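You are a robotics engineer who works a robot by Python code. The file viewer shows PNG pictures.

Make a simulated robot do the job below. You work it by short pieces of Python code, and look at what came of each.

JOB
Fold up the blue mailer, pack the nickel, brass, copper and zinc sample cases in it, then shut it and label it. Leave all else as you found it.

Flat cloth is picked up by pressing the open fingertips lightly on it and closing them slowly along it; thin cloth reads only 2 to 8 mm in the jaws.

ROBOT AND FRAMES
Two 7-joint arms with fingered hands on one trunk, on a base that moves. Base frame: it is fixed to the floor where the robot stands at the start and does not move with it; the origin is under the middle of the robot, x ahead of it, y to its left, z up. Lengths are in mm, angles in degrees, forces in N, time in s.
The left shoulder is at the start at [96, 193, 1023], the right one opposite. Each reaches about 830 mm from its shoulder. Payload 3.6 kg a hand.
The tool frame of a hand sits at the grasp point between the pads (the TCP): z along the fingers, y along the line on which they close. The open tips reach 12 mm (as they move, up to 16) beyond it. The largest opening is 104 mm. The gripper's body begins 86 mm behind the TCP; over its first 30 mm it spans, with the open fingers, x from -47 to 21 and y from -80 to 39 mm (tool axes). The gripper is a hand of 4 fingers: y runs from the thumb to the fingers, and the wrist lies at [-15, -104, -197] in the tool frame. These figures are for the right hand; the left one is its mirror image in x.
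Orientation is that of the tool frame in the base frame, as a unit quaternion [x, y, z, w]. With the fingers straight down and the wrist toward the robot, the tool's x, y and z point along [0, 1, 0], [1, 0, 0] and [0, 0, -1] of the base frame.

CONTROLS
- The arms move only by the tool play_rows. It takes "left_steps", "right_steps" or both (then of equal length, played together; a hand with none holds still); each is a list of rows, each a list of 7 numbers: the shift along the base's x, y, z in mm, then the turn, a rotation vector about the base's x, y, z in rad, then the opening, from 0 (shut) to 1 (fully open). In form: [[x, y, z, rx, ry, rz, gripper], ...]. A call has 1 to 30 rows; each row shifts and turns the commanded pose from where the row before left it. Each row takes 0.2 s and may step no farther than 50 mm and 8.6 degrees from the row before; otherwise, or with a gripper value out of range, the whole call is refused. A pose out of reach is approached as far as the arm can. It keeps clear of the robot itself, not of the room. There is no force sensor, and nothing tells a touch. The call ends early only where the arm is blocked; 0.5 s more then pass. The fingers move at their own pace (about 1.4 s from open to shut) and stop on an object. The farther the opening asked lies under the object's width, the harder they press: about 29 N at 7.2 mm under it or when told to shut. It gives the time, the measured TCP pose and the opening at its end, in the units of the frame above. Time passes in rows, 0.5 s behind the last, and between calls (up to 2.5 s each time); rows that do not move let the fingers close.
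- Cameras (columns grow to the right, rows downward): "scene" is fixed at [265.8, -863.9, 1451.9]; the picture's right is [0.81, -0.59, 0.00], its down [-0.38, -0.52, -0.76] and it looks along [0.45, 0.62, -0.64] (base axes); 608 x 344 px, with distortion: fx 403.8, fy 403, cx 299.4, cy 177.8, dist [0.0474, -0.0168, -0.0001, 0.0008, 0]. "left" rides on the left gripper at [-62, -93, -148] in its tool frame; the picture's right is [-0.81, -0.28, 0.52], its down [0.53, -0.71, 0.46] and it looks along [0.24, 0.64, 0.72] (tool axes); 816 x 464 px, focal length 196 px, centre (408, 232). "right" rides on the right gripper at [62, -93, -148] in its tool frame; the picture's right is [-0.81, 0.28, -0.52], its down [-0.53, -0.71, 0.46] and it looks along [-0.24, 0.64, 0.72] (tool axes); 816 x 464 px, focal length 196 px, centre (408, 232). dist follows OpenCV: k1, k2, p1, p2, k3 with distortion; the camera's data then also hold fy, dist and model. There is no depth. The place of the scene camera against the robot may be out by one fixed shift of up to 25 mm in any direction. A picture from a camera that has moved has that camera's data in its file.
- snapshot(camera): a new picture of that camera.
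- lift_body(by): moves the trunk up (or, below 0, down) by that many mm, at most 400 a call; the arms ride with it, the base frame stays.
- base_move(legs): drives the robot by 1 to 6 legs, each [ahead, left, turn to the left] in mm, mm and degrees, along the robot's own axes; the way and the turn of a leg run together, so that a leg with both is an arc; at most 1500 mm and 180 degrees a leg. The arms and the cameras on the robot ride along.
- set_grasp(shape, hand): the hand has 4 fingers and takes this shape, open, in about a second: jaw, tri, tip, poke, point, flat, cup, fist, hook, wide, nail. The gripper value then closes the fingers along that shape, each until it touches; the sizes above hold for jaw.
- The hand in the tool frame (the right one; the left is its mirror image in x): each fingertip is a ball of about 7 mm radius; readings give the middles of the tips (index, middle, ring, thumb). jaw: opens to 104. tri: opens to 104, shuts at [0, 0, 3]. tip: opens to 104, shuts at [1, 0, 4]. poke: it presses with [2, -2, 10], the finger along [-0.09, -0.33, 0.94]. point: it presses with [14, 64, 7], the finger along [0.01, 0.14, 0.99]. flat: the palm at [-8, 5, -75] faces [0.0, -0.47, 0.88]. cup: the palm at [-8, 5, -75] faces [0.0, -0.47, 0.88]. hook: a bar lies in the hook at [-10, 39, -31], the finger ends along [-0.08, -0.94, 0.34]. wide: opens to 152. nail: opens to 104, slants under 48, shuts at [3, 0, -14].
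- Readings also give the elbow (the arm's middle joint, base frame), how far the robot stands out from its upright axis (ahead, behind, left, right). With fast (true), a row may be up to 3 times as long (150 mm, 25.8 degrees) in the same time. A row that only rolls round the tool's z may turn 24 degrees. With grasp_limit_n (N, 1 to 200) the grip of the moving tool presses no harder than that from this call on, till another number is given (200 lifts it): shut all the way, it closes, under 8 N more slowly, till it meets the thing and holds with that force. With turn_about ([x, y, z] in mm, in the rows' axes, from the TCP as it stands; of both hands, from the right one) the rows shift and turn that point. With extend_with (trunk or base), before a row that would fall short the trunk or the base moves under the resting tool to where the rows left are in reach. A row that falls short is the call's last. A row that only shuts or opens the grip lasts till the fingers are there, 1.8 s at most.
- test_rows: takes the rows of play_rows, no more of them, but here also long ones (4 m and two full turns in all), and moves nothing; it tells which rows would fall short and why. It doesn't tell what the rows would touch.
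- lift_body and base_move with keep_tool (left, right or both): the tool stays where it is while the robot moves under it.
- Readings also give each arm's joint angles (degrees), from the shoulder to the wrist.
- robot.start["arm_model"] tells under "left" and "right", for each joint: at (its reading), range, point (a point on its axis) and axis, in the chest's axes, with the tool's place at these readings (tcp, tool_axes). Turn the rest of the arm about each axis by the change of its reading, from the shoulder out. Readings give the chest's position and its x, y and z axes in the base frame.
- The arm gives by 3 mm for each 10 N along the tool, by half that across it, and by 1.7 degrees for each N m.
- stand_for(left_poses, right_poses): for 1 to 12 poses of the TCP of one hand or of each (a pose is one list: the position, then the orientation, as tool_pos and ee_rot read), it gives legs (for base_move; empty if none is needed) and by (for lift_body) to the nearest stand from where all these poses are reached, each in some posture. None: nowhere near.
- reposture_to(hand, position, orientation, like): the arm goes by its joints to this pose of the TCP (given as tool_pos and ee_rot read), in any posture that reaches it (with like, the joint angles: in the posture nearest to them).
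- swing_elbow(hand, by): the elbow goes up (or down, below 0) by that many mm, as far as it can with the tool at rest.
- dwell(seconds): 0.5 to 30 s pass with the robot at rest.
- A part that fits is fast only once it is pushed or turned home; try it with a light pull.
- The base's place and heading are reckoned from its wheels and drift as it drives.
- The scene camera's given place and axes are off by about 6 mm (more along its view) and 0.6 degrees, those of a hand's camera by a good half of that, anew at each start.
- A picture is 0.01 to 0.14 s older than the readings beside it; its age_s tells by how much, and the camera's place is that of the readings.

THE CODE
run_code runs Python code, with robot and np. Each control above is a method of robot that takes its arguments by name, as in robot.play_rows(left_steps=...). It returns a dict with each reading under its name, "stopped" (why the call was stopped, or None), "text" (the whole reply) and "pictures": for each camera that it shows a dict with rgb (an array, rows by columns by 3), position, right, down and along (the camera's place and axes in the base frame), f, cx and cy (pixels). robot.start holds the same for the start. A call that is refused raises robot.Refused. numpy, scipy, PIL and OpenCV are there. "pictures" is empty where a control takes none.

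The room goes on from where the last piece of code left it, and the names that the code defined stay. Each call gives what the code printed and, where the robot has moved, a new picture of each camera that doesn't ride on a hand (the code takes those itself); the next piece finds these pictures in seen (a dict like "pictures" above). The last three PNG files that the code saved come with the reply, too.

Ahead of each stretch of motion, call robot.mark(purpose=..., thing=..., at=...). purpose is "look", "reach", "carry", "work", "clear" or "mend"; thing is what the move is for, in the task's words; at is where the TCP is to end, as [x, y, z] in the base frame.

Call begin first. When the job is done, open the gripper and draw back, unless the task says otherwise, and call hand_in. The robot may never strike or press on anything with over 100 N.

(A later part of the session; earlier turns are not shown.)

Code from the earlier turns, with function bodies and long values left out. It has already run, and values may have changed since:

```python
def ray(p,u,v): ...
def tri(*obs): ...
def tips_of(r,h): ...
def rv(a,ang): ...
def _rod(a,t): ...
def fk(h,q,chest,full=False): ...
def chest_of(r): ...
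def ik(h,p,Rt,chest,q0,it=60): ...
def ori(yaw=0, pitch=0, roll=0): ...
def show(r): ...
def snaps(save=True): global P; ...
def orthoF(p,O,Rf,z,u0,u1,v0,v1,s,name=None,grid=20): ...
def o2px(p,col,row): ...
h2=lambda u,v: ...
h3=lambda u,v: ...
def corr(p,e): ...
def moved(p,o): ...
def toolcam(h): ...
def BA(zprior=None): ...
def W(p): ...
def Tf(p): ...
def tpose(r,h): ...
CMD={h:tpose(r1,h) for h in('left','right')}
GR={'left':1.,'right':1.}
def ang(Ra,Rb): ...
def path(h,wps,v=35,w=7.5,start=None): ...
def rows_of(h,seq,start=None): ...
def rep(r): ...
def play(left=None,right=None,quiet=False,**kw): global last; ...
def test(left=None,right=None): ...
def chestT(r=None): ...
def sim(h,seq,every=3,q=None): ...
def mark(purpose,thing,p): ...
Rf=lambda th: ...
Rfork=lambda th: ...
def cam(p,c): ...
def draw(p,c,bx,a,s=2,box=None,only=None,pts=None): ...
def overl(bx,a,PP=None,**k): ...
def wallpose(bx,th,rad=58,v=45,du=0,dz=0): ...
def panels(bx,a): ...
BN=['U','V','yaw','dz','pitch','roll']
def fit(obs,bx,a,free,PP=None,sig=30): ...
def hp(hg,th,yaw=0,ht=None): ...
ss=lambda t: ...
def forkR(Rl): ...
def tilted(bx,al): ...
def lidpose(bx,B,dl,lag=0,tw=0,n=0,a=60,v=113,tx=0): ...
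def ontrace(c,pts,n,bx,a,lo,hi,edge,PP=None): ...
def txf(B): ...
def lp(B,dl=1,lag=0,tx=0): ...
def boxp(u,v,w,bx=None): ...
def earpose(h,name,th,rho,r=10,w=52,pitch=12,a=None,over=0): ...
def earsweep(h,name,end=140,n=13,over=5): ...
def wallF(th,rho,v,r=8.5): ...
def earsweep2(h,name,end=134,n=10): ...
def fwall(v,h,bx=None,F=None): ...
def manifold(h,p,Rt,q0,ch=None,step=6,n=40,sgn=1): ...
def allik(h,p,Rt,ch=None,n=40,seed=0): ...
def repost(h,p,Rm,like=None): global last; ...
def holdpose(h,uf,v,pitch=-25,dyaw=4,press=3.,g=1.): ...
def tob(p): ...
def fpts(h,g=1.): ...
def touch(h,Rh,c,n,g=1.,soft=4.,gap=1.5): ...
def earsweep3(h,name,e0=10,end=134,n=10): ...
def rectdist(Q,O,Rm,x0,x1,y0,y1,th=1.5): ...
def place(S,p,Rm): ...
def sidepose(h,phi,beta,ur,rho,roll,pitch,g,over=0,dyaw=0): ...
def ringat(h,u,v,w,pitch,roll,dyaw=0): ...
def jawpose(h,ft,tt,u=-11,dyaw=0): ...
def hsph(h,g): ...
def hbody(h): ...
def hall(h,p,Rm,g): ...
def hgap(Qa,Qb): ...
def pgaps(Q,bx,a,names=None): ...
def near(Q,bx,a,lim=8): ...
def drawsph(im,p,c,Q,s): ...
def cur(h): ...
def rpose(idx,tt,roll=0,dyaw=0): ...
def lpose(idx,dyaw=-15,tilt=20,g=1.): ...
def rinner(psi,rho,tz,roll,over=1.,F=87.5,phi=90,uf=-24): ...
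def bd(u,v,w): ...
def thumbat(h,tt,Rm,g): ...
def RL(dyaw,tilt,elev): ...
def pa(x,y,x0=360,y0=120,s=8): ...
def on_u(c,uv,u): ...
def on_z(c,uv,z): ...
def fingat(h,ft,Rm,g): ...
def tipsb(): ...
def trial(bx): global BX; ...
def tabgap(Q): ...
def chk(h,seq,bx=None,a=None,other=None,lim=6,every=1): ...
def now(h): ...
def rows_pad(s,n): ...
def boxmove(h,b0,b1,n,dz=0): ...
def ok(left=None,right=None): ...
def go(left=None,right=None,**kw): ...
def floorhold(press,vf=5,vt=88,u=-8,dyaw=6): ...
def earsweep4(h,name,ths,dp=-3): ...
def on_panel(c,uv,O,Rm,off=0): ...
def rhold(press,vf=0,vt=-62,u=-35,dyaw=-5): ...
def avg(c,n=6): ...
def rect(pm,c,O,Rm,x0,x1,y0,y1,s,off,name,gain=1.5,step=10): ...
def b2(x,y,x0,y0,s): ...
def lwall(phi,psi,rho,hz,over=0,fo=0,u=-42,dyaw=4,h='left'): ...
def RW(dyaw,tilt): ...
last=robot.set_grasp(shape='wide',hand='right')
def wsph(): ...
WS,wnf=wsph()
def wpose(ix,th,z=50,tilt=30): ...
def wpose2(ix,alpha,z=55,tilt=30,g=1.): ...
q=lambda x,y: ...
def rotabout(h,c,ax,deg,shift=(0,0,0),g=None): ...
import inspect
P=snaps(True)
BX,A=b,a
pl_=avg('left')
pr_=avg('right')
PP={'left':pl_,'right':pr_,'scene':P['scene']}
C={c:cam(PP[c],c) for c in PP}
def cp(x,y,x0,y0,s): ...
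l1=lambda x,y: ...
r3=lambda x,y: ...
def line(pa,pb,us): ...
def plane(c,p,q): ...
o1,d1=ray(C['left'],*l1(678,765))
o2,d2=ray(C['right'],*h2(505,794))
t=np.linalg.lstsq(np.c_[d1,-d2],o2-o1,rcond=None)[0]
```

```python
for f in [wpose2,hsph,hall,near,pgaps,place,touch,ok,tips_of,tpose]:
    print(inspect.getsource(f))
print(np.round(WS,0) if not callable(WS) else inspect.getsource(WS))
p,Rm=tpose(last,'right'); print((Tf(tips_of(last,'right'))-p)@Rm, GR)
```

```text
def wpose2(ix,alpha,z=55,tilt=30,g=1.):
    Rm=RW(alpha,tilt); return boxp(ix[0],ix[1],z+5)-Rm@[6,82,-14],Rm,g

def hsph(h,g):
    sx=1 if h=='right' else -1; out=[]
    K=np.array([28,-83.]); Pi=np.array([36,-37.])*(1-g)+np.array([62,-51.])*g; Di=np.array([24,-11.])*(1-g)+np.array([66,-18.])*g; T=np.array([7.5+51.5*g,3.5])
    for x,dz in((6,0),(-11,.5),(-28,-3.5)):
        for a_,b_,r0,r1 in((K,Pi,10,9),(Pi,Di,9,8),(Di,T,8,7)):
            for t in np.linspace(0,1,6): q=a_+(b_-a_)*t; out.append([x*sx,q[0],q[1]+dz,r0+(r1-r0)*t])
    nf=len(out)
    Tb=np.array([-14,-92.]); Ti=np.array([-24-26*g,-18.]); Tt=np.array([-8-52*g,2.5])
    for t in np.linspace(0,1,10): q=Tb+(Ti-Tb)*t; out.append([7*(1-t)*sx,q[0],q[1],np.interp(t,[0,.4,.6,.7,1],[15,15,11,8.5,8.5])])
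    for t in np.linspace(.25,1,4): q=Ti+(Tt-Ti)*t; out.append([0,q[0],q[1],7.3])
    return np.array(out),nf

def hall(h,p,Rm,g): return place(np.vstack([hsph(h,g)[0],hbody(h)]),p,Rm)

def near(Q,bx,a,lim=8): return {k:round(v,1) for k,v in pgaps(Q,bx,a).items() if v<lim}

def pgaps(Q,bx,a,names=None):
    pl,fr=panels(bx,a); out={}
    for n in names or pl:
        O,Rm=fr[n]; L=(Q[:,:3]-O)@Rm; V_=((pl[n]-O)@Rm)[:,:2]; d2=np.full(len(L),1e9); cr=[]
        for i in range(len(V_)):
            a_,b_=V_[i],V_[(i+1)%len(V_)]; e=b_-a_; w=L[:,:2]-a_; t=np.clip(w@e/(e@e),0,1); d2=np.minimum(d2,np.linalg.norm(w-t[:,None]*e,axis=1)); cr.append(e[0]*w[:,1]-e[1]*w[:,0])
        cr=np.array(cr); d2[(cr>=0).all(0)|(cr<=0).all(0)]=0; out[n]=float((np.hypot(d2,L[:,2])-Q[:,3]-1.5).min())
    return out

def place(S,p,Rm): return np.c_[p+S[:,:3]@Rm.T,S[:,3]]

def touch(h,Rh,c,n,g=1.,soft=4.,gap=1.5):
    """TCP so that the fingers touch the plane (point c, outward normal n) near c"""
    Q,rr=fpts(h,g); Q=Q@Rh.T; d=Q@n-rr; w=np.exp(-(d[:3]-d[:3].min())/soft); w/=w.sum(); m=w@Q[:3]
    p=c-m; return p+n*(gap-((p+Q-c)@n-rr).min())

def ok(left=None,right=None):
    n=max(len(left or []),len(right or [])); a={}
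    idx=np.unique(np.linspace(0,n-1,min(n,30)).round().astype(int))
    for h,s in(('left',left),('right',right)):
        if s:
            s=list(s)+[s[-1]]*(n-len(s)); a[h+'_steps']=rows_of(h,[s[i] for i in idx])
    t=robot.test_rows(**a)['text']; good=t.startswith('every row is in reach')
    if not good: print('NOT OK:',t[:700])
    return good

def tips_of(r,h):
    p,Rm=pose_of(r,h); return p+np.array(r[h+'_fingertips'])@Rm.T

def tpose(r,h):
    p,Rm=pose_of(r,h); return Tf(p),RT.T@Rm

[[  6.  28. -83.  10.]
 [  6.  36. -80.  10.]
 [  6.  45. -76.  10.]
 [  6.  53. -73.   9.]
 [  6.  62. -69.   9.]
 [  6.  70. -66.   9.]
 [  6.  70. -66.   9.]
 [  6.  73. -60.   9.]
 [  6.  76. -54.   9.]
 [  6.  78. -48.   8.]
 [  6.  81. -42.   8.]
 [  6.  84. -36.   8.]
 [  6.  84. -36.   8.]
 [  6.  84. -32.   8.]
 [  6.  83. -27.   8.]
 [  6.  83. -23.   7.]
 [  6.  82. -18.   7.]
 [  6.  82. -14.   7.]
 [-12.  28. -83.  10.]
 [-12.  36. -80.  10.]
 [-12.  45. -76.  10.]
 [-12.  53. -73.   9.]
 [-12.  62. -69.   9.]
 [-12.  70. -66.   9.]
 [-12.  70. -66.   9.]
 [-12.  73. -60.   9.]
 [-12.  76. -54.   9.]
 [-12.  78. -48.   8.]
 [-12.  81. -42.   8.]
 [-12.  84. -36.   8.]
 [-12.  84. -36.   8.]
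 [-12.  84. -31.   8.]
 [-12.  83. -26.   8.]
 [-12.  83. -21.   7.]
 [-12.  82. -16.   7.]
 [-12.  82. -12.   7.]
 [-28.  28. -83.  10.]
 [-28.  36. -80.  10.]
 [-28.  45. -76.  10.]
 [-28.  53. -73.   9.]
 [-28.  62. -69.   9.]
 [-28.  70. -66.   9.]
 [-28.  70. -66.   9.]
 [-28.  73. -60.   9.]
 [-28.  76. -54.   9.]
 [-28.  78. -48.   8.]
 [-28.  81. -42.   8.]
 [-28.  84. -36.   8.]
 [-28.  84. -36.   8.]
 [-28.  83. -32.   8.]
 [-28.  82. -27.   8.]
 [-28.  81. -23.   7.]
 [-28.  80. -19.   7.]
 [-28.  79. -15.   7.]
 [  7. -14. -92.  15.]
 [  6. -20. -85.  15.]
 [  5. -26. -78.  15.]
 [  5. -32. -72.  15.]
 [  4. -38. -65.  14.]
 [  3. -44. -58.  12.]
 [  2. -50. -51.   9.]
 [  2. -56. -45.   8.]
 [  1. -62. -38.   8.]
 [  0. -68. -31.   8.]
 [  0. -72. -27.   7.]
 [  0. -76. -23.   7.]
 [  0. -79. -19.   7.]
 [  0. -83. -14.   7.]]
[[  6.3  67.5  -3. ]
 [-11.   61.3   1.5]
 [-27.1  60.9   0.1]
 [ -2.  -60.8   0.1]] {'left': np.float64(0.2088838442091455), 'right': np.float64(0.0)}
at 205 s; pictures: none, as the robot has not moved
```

```python
def wp3(ix,dyaw,tilt=28,g=1.):
    Rm=RW(dyaw,tilt); return boxp(*ix)-Rm@[6,82,-14],Rm,g
def wQ(ps): return place(np.vstack([WS,hbody('right')]),ps[0],ps[1])
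def earang(Q,name,aa,lo=30):
    for e in np.arange(110,lo,-1.):
        if pgaps(Q,BX,{**aa,name:e},[name])[name]<0: 
            O,Rm=panels(BX,{**aa,name:e})[1][name]; L=(Q[:,:3]-O)@Rm; d=np.abs(L[:,2])-Q[:,3]; d[(np.abs(L[:,1])>78)|(np.abs(L[:,0])>78)]=99; i=d.argmin()
            return e,int(i),L[i,:2].round().tolist()
    return lo,None,None
for F_,B_,iu in((82,81,96),(87,87,88.3)):
  aa=dict(A,F=F_,B=B_,eFR=36,eBR=47)
  for dy in (3,5,7,9,11,13):
    ps=wp3((iu,-103,63),dy); Q=wQ(ps)
    print(F_,dy,'thumb',tob(Q[67,:3]).round().tolist(),'eFR',earang(Q,'eFR',aa),near(Q,BX,aa,8),round(tabgap(Q)))
```

```text
82 3 thumb [-69.0, -115.0, 58.0] eFR (np.float64(110.0), 67, [-53.0, -15.0]) {'F': 6.9, 'eFR': 3.7, 'B': 1.2, 'eBR': 1.4, 'lid': 6.1, 'wR': 0.5} 25
82 5 thumb [-68.0, -121.0, 58.0] eFR (np.float64(100.0), 67, [-53.0, -15.0]) {'eFR': 0.7, 'B': 1.2, 'eBR': 1.8, 'lid': 6.2, 'wR': 0.8} 25
82 7 thumb [-67.0, -126.0, 58.0] eFR (np.float64(80.0), 67, [-53.0, -19.0]) {'eFR': -2.0, 'B': 1.2, 'eBR': 2.2, 'lid': 6.4, 'wR': 1.2} 25
82 9 thumb [-66.0, -132.0, 58.0] eFR (np.float64(66.0), 67, [-53.0, -23.0]) {'eFR': -4.7, 'B': 1.2, 'eBR': 2.6, 'lid': 6.5, 'wR': 1.6} 25
82 11 thumb [-65.0, -138.0, 58.0] eFR (np.float64(58.0), 60, [-67.0, -76.0]) {'eFR': -7.1, 'B': 1.2, 'eBR': 3.0, 'lid': 6.7, 'wR': 2.1} 25
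82 13 thumb [-64.0, -143.0, 58.0] eFR (np.float64(55.0), 61, [-64.0, -72.0]) {'eFR': -8.3, 'B': 1.2, 'eBR': 3.4, 'lid': 6.8, 'wR': 2.6} 25
87 3 thumb [-76.0, -115.0, 58.0] eFR (np.float64(110.0), 67, [-55.0, -3.0]) {'F': -5.5, 'eFR': -6.3, 'B': -0.1, 'eBR': 0.8, 'lid': 6.9, 'wR': 1.5} 25
87 5 thumb [-76.0, -121.0, 58.0] eFR (np.float64(110.0), 67, [-55.0, -1.0]) {'F': -1.7, 'eFR': -8.3, 'B': -0.1, 'eBR': 1.2, 'lid': 7.1, 'wR': 1.9} 25
87 7 thumb [-75.0, -126.0, 58.0] eFR (np.float64(65.0), 67, [-55.0, -9.0]) {'F': 3.8, 'eFR': -8.7, 'B': -0.1, 'eBR': 1.6, 'lid': 7.2, 'wR': 2.4} 25
87 9 thumb [-74.0, -132.0, 58.0] eFR (np.float64(54.0), 59, [-76.0, -69.0]) {'eFR': -8.8, 'B': -0.1, 'eBR': 2.0, 'lid': 7.3, 'wR': 2.9} 25
87 11 thumb [-73.0, -138.0, 58.0] eFR (np.float64(51.0), 59, [-75.0, -74.0]) {'eFR': -9.5, 'B': -0.1, 'eBR': 2.4, 'lid': 7.5, 'wR': 3.5} 25
87 13 thumb [-72.0, -143.0, 58.0] eFR (np.float64(48.0), 60, [-72.0, -70.0]) {'eFR': -8.6, 'B': -0.1, 'eBR': 2.6, 'lid': 7.6, 'wR': 4.2} 25
at 205 s; pictures: none, as the robot has not moved
```

```python
p,Rm=CMD['right']; print(tob(p+Rm@[6,82,-14]).round(),tob(p+Rm@[0,-83,-14]).round())
aa=dict(A,eFR=36,eBR=47,sL=35,iL=90,oL=89.5)
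wps=[(*wp3((46,-160,60),-20,29),3),(*wp3((64,-153,59),-6,27),2),(*wp3((84,-138,58),6,25),2),(*wp3((98,-124,57),11,24),2),(*wp3((96,-103,57),10,24),2)]
Rr=path('right',wps)
for i,s in enumerate(Rr):
    Q=wQ(s); print(i,tob(Q[17,:3]).round().tolist(),tob(Q[67,:3]).round().tolist(),near(Q,BX,aa,5),round(tabgap(Q)))
fin=wp3((88.3,-103,57),7.3,24); Q=wQ(fin); a2=dict(aa,F=87,B=87); print(tob(Q[67,:3]).round(),earang(Q,'eFR',a2),near(Q,BX,a2,8))
print(ok(right=Rr+[fin]))
```

```text
[  35. -145.   60.] [-116.  -77.   55.]
0 [38.0, -150.0, 60.0] [-115.0, -88.0, 55.0] {'eBR': -8.5} 23
1 [42.0, -155.0, 60.0] [-113.0, -98.0, 55.0] {'eBR': -8.2} 23
2 [46.0, -160.0, 60.0] [-110.0, -107.0, 55.0] {'eBR': -2.0} 23
3 [55.0, -158.0, 59.0] [-107.0, -124.0, 55.0] {'eBR': 2.3} 22
4 [64.0, -153.0, 59.0] [-100.0, -139.0, 54.0] {} 21
5 [74.0, -146.0, 58.0] [-91.0, -149.0, 53.0] {} 20
6 [84.0, -138.0, 58.0] [-80.0, -158.0, 53.0] {'eFR': 1.6} 20
7 [93.0, -132.0, 57.0] [-70.0, -159.0, 52.0] {'eFR': -4.8} 19
8 [98.0, -124.0, 57.0] [-63.0, -158.0, 52.0] {'eFR': -8.2} 18
9 [97.0, -116.0, 57.0] [-64.0, -149.0, 52.0] {'eFR': -8.1, 'B': 3.7, 'eBR': 3.7} 18
10 [96.0, -103.0, 57.0] [-66.0, -135.0, 52.0] {'eFR': -6.5, 'B': 2.2, 'eBR': 4.0} 18
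[ -75. -127.   52.] (np.float64(61.0), 67, [-49.0, -10.0]) {'F': 4.2, 'eFR': -8.1, 'B': 0.3, 'eBR': 1.3}
True
at 205 s; pictures: scene
```

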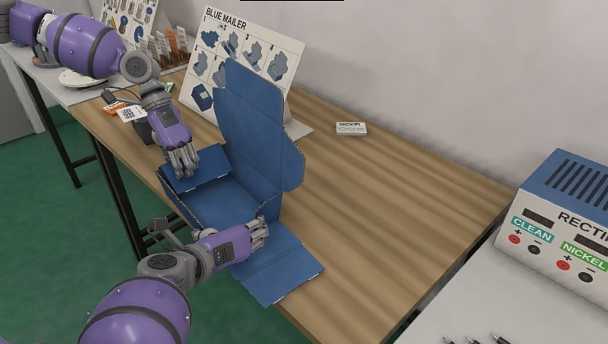

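```python
Rr=[(p,R_,1.) for p,R_,g in Rr]
mark('mend','blue mailer front and back walls',Rr[-1][0])
go(right=Rr); snaps()
```

```text
left err [-0.4 -7.4  9.8] w 34.1 [[-52.1, 79.1, 65.4], [-34.9, 76.7, 65.5], [-19.2, 81.7, 69.5], [-46.8, 125.7, 65.5]]
  right err [-1.1 -2.6 -0.4] w 151.7 [[97.2, -106.1, 56.0], [96.5, -111.2, 40.7], [99.3, -121.4, 26.7], [-68.0, -138.1, 51.9]]
  t 207.9 None []
at 208 s; pictures: scene, s.png, l.png, r.png
```

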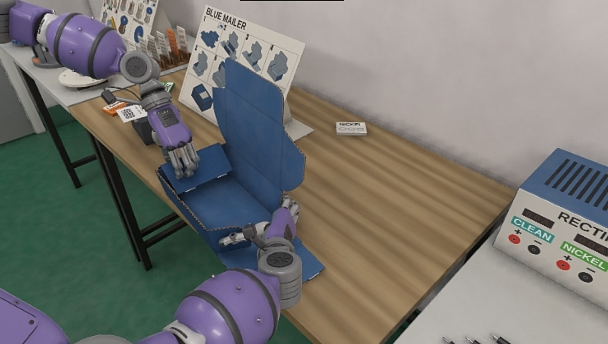

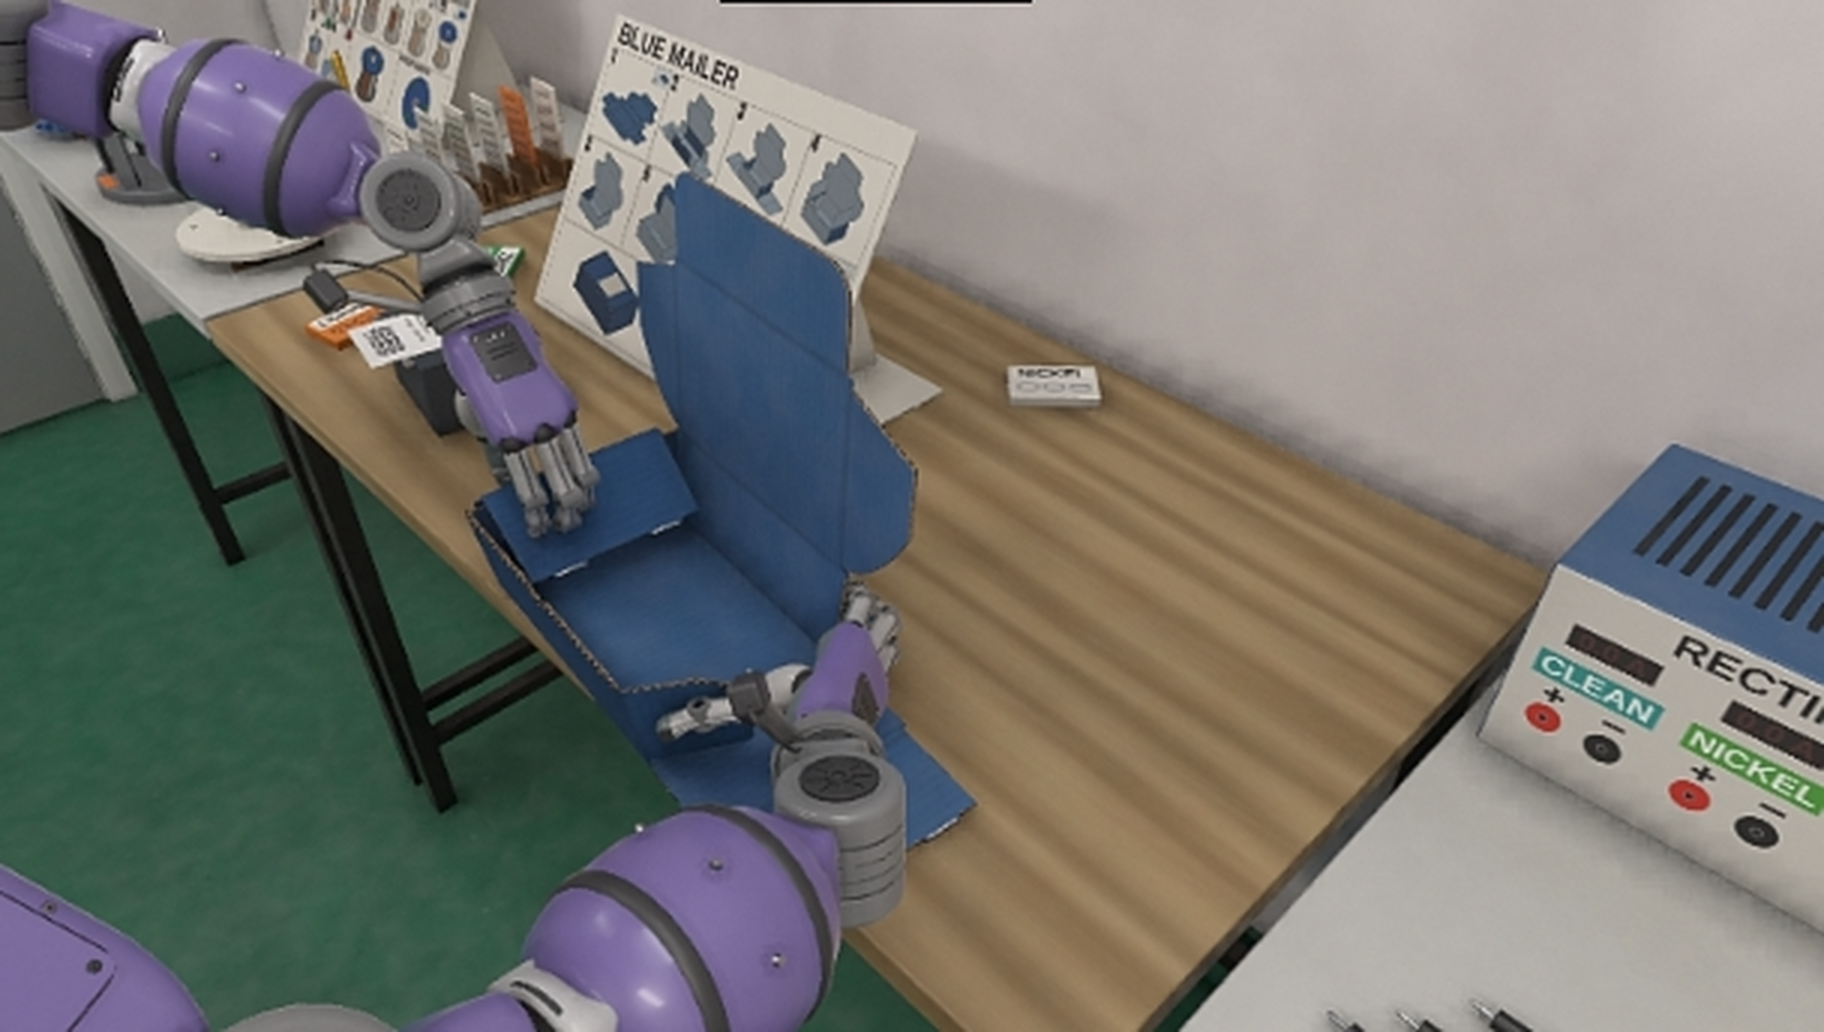

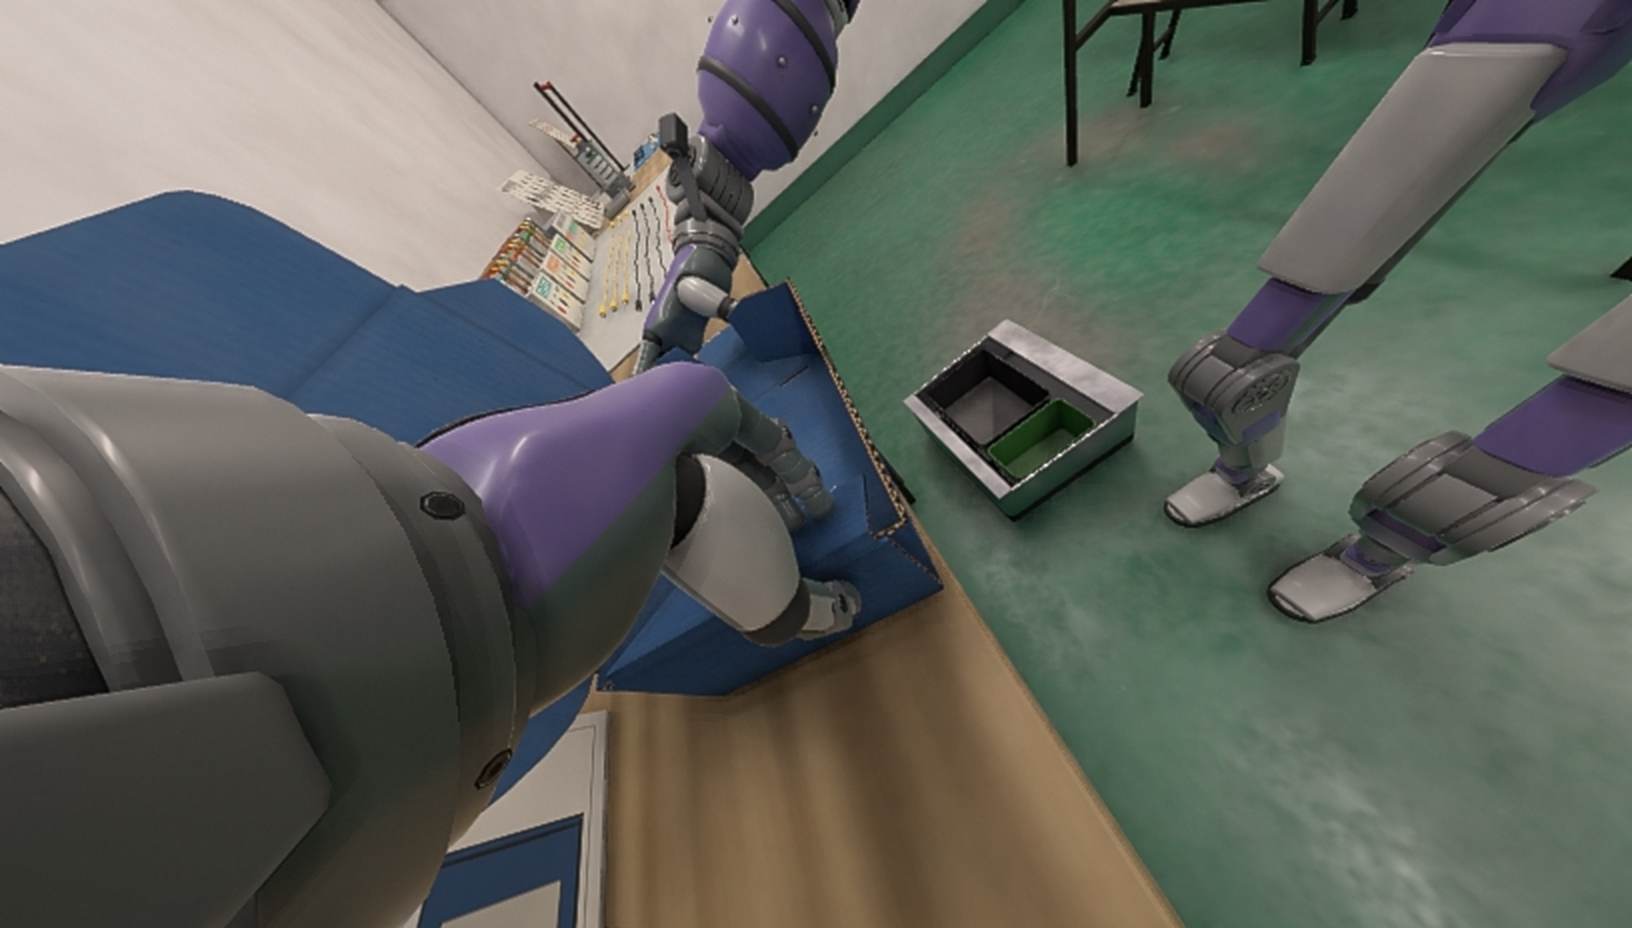

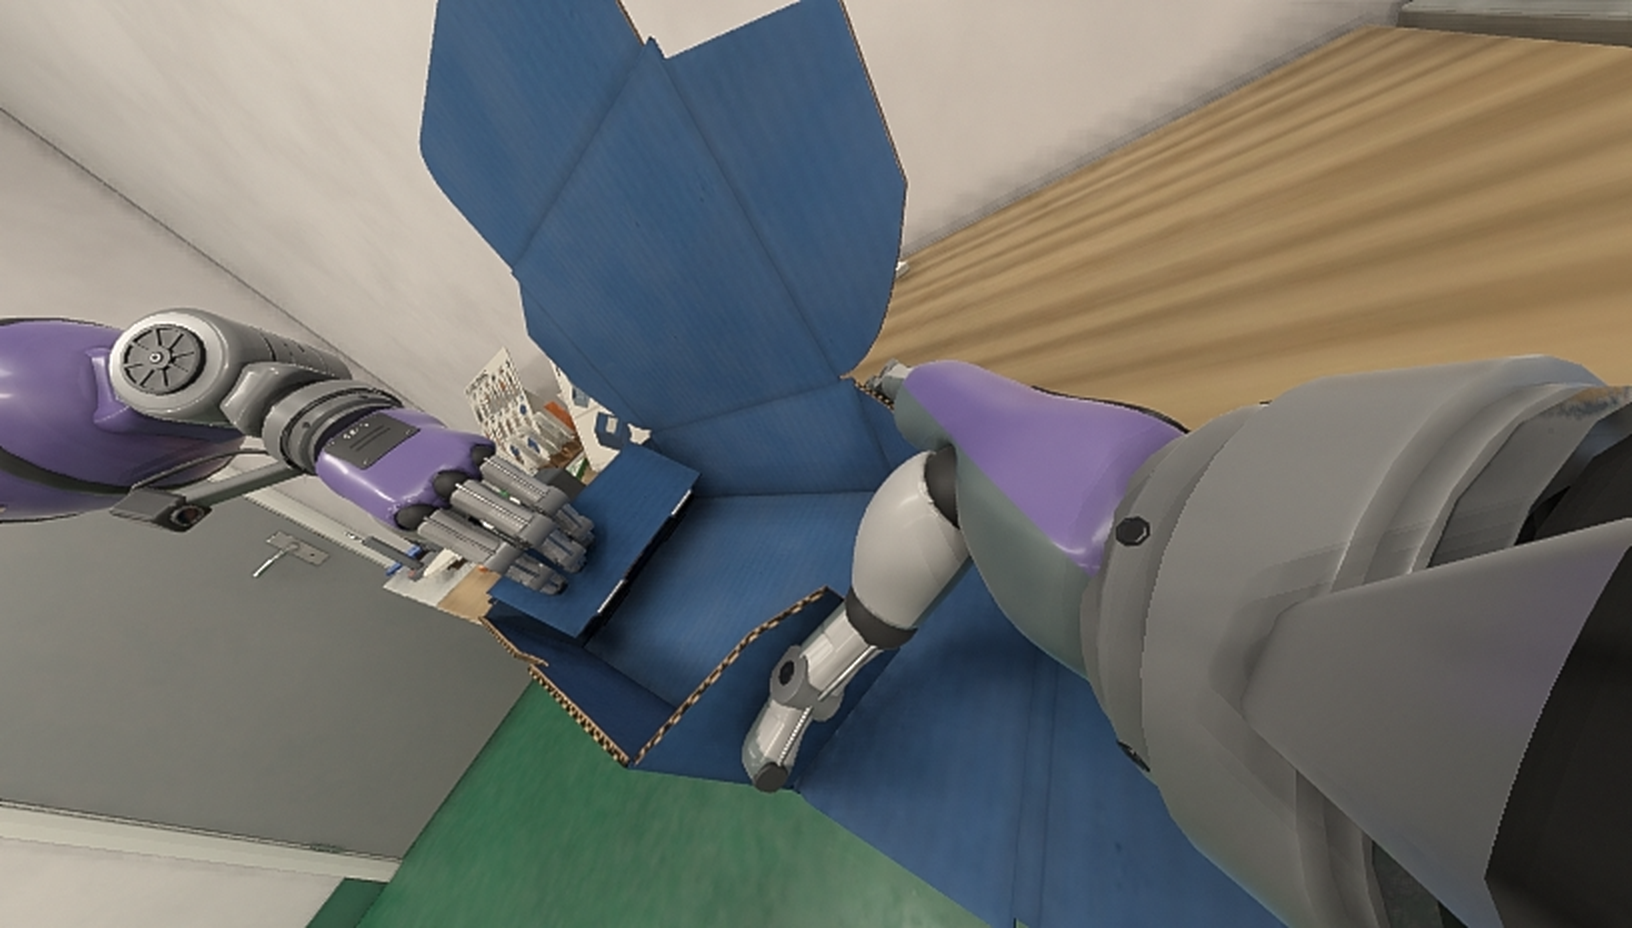

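```python
pL=jawpose('left',(74,71),(124.5,62),u=-46,dyaw=2)
L=path('left',[(*pL,2),(*pL,2)])
fin=wp3((87.5,-101.5,57),7.3,24)
Rr=path('right',[(*CMD['right'],1.,1),(*fin,3)])
mark('mend','blue mailer front and back walls',fin[0])
go(left=L,right=Rr); snaps()
```

```text
left err [-0.5 -0.8 -0.3] w 36.5 [[-52.4, 73.1, 69.7], [-34.5, 74.6, 70.1], [-18.9, 75.0, 74.0], [-47.0, 126.7, 59.5]]
  right err [ 0.8 -0.1  1.2] w 152.0 [[88.7, -101.4, 59.0], [89.5, -107.6, 42.4], [91.8, -117.8, 28.3], [-76.3, -126.5, 53.0]]
  t 209.2 None []
at 209 s; pictures: scene, s.png, l.png, r.png
```

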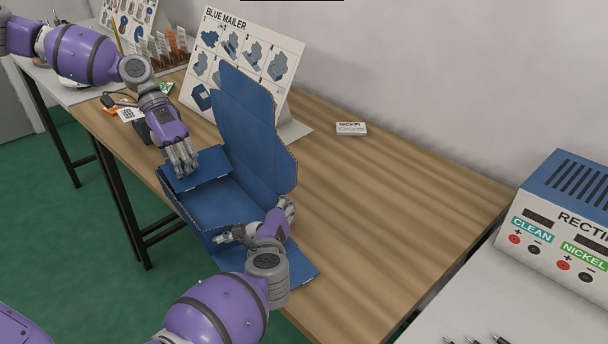

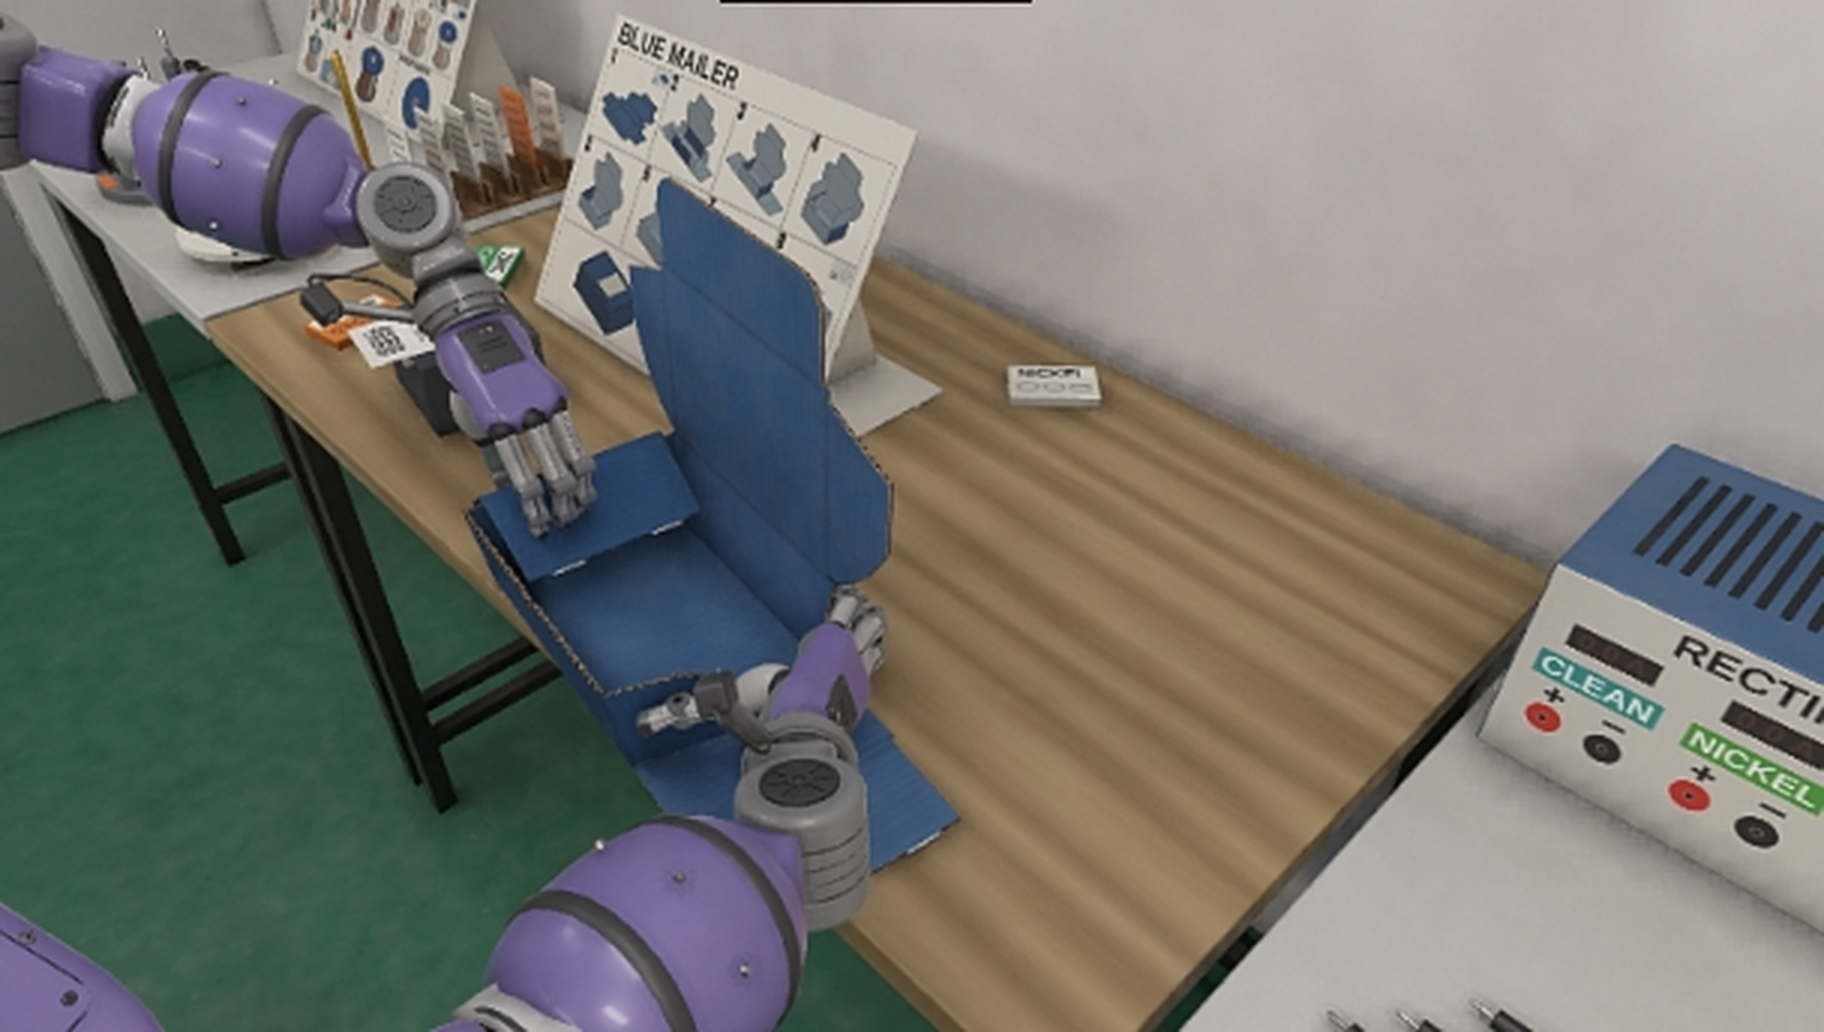

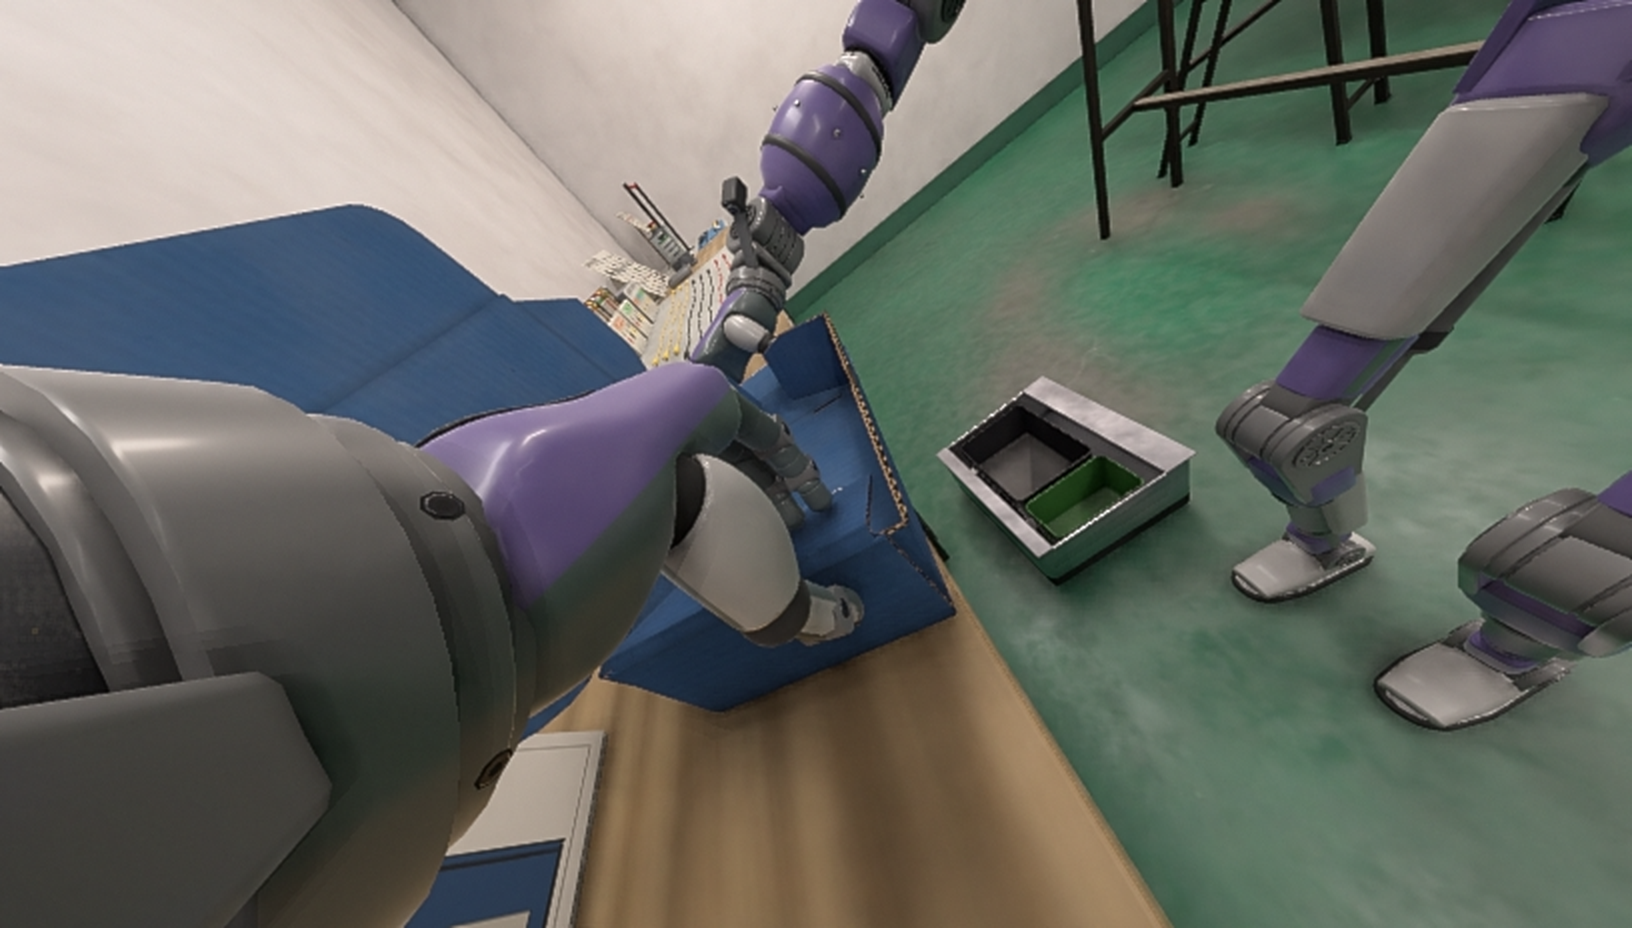

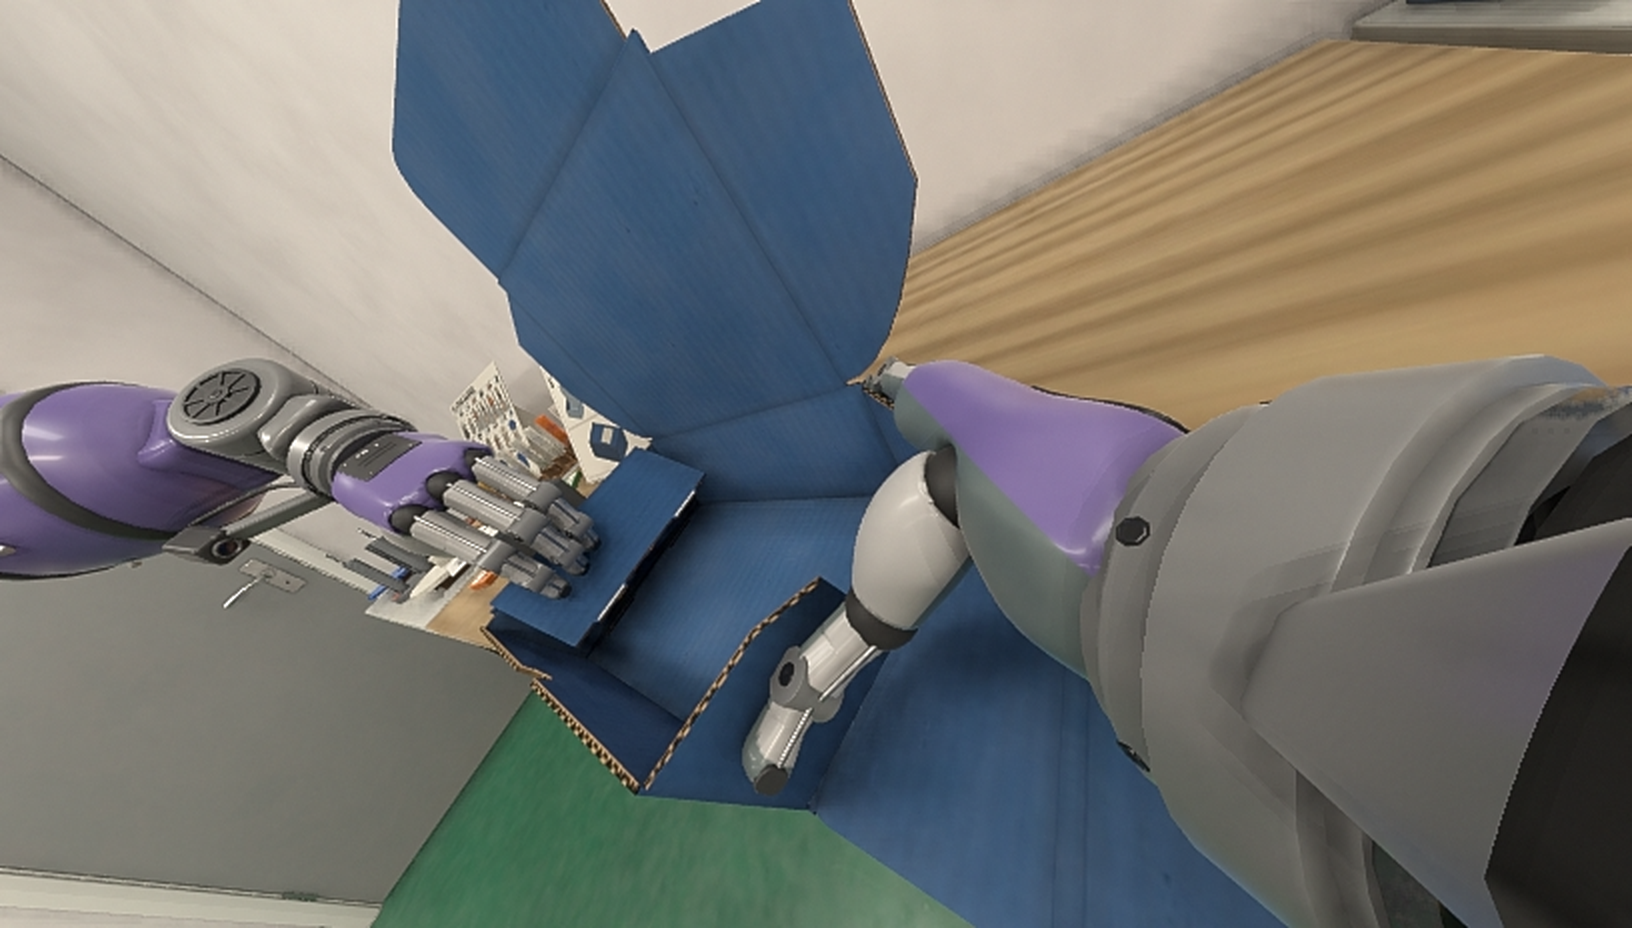

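```python
obs=[('left','oL',0,(955,614)),('left','oL',3,(723,711)),('left','oL',2,(602,675)),('right','base',0,(812,812)),('right','F',3,(641,792)),('right','F',2,(484,629)),
('scene','iR',2,(959,819)),('right','iL',2,(703,474)),('right','iL',1,(578,645)),('scene','iL',2,(699,510)),('scene','iL',1,(530,581)),
('right','lid',2,(499,283)),('right','lid',3,(634,31)),('right','B',3,(853,382)),('scene','F',2,(470,512)),('scene','F',3,(604,694)),('left','F',3,(826,316)),('left','F',2,(905,522)),('scene','base',0,(636,767))]
A.update(eFR=75,eBR=47)
b,a=fit(obs,BX,A,BN[:3]+['F','B','oL','iL'])
BX,A=b,a; tipsb(); overl(BX,A)
```

```text
fit [70.9, 59.0, -7.7, 1.5, 0.0, 0.0] {'F': 82.5, 'B': 84.9, 'lid': 1.5, 'oL': 91.3, 'wL': 0, 'eBL': 90, 'eFL': 90, 'sL': 52, 'iL': 66.4, 'eFR': 75, 'eBR': 47} res [0.7, 4.7, 1.1, 0.9, 3.2, 3.4, 1.1, 1.0, 2.6, 1.4, 1.0, 0.6, 1.2, 3.1, 2.5, 0.4, 4.4, 1.8, 1.1]
  left err [-0.5 -0.8 -0.3] w 36.5 [[-49.1, 70.7, 69.7], [-31.3, 72.6, 70.1], [-15.7, 73.5, 74.0], [-45.1, 124.4, 59.5]]
  right err [ 0.8 -0.1  1.2] w 152.0 [[96.7, -99.9, 59.0], [97.7, -106.1, 42.4], [100.3, -116.2, 28.3], [-67.5, -129.4, 53.0]]
  t 209.2 None []
at 209 s; pictures: s.png, l.png, r.png
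```

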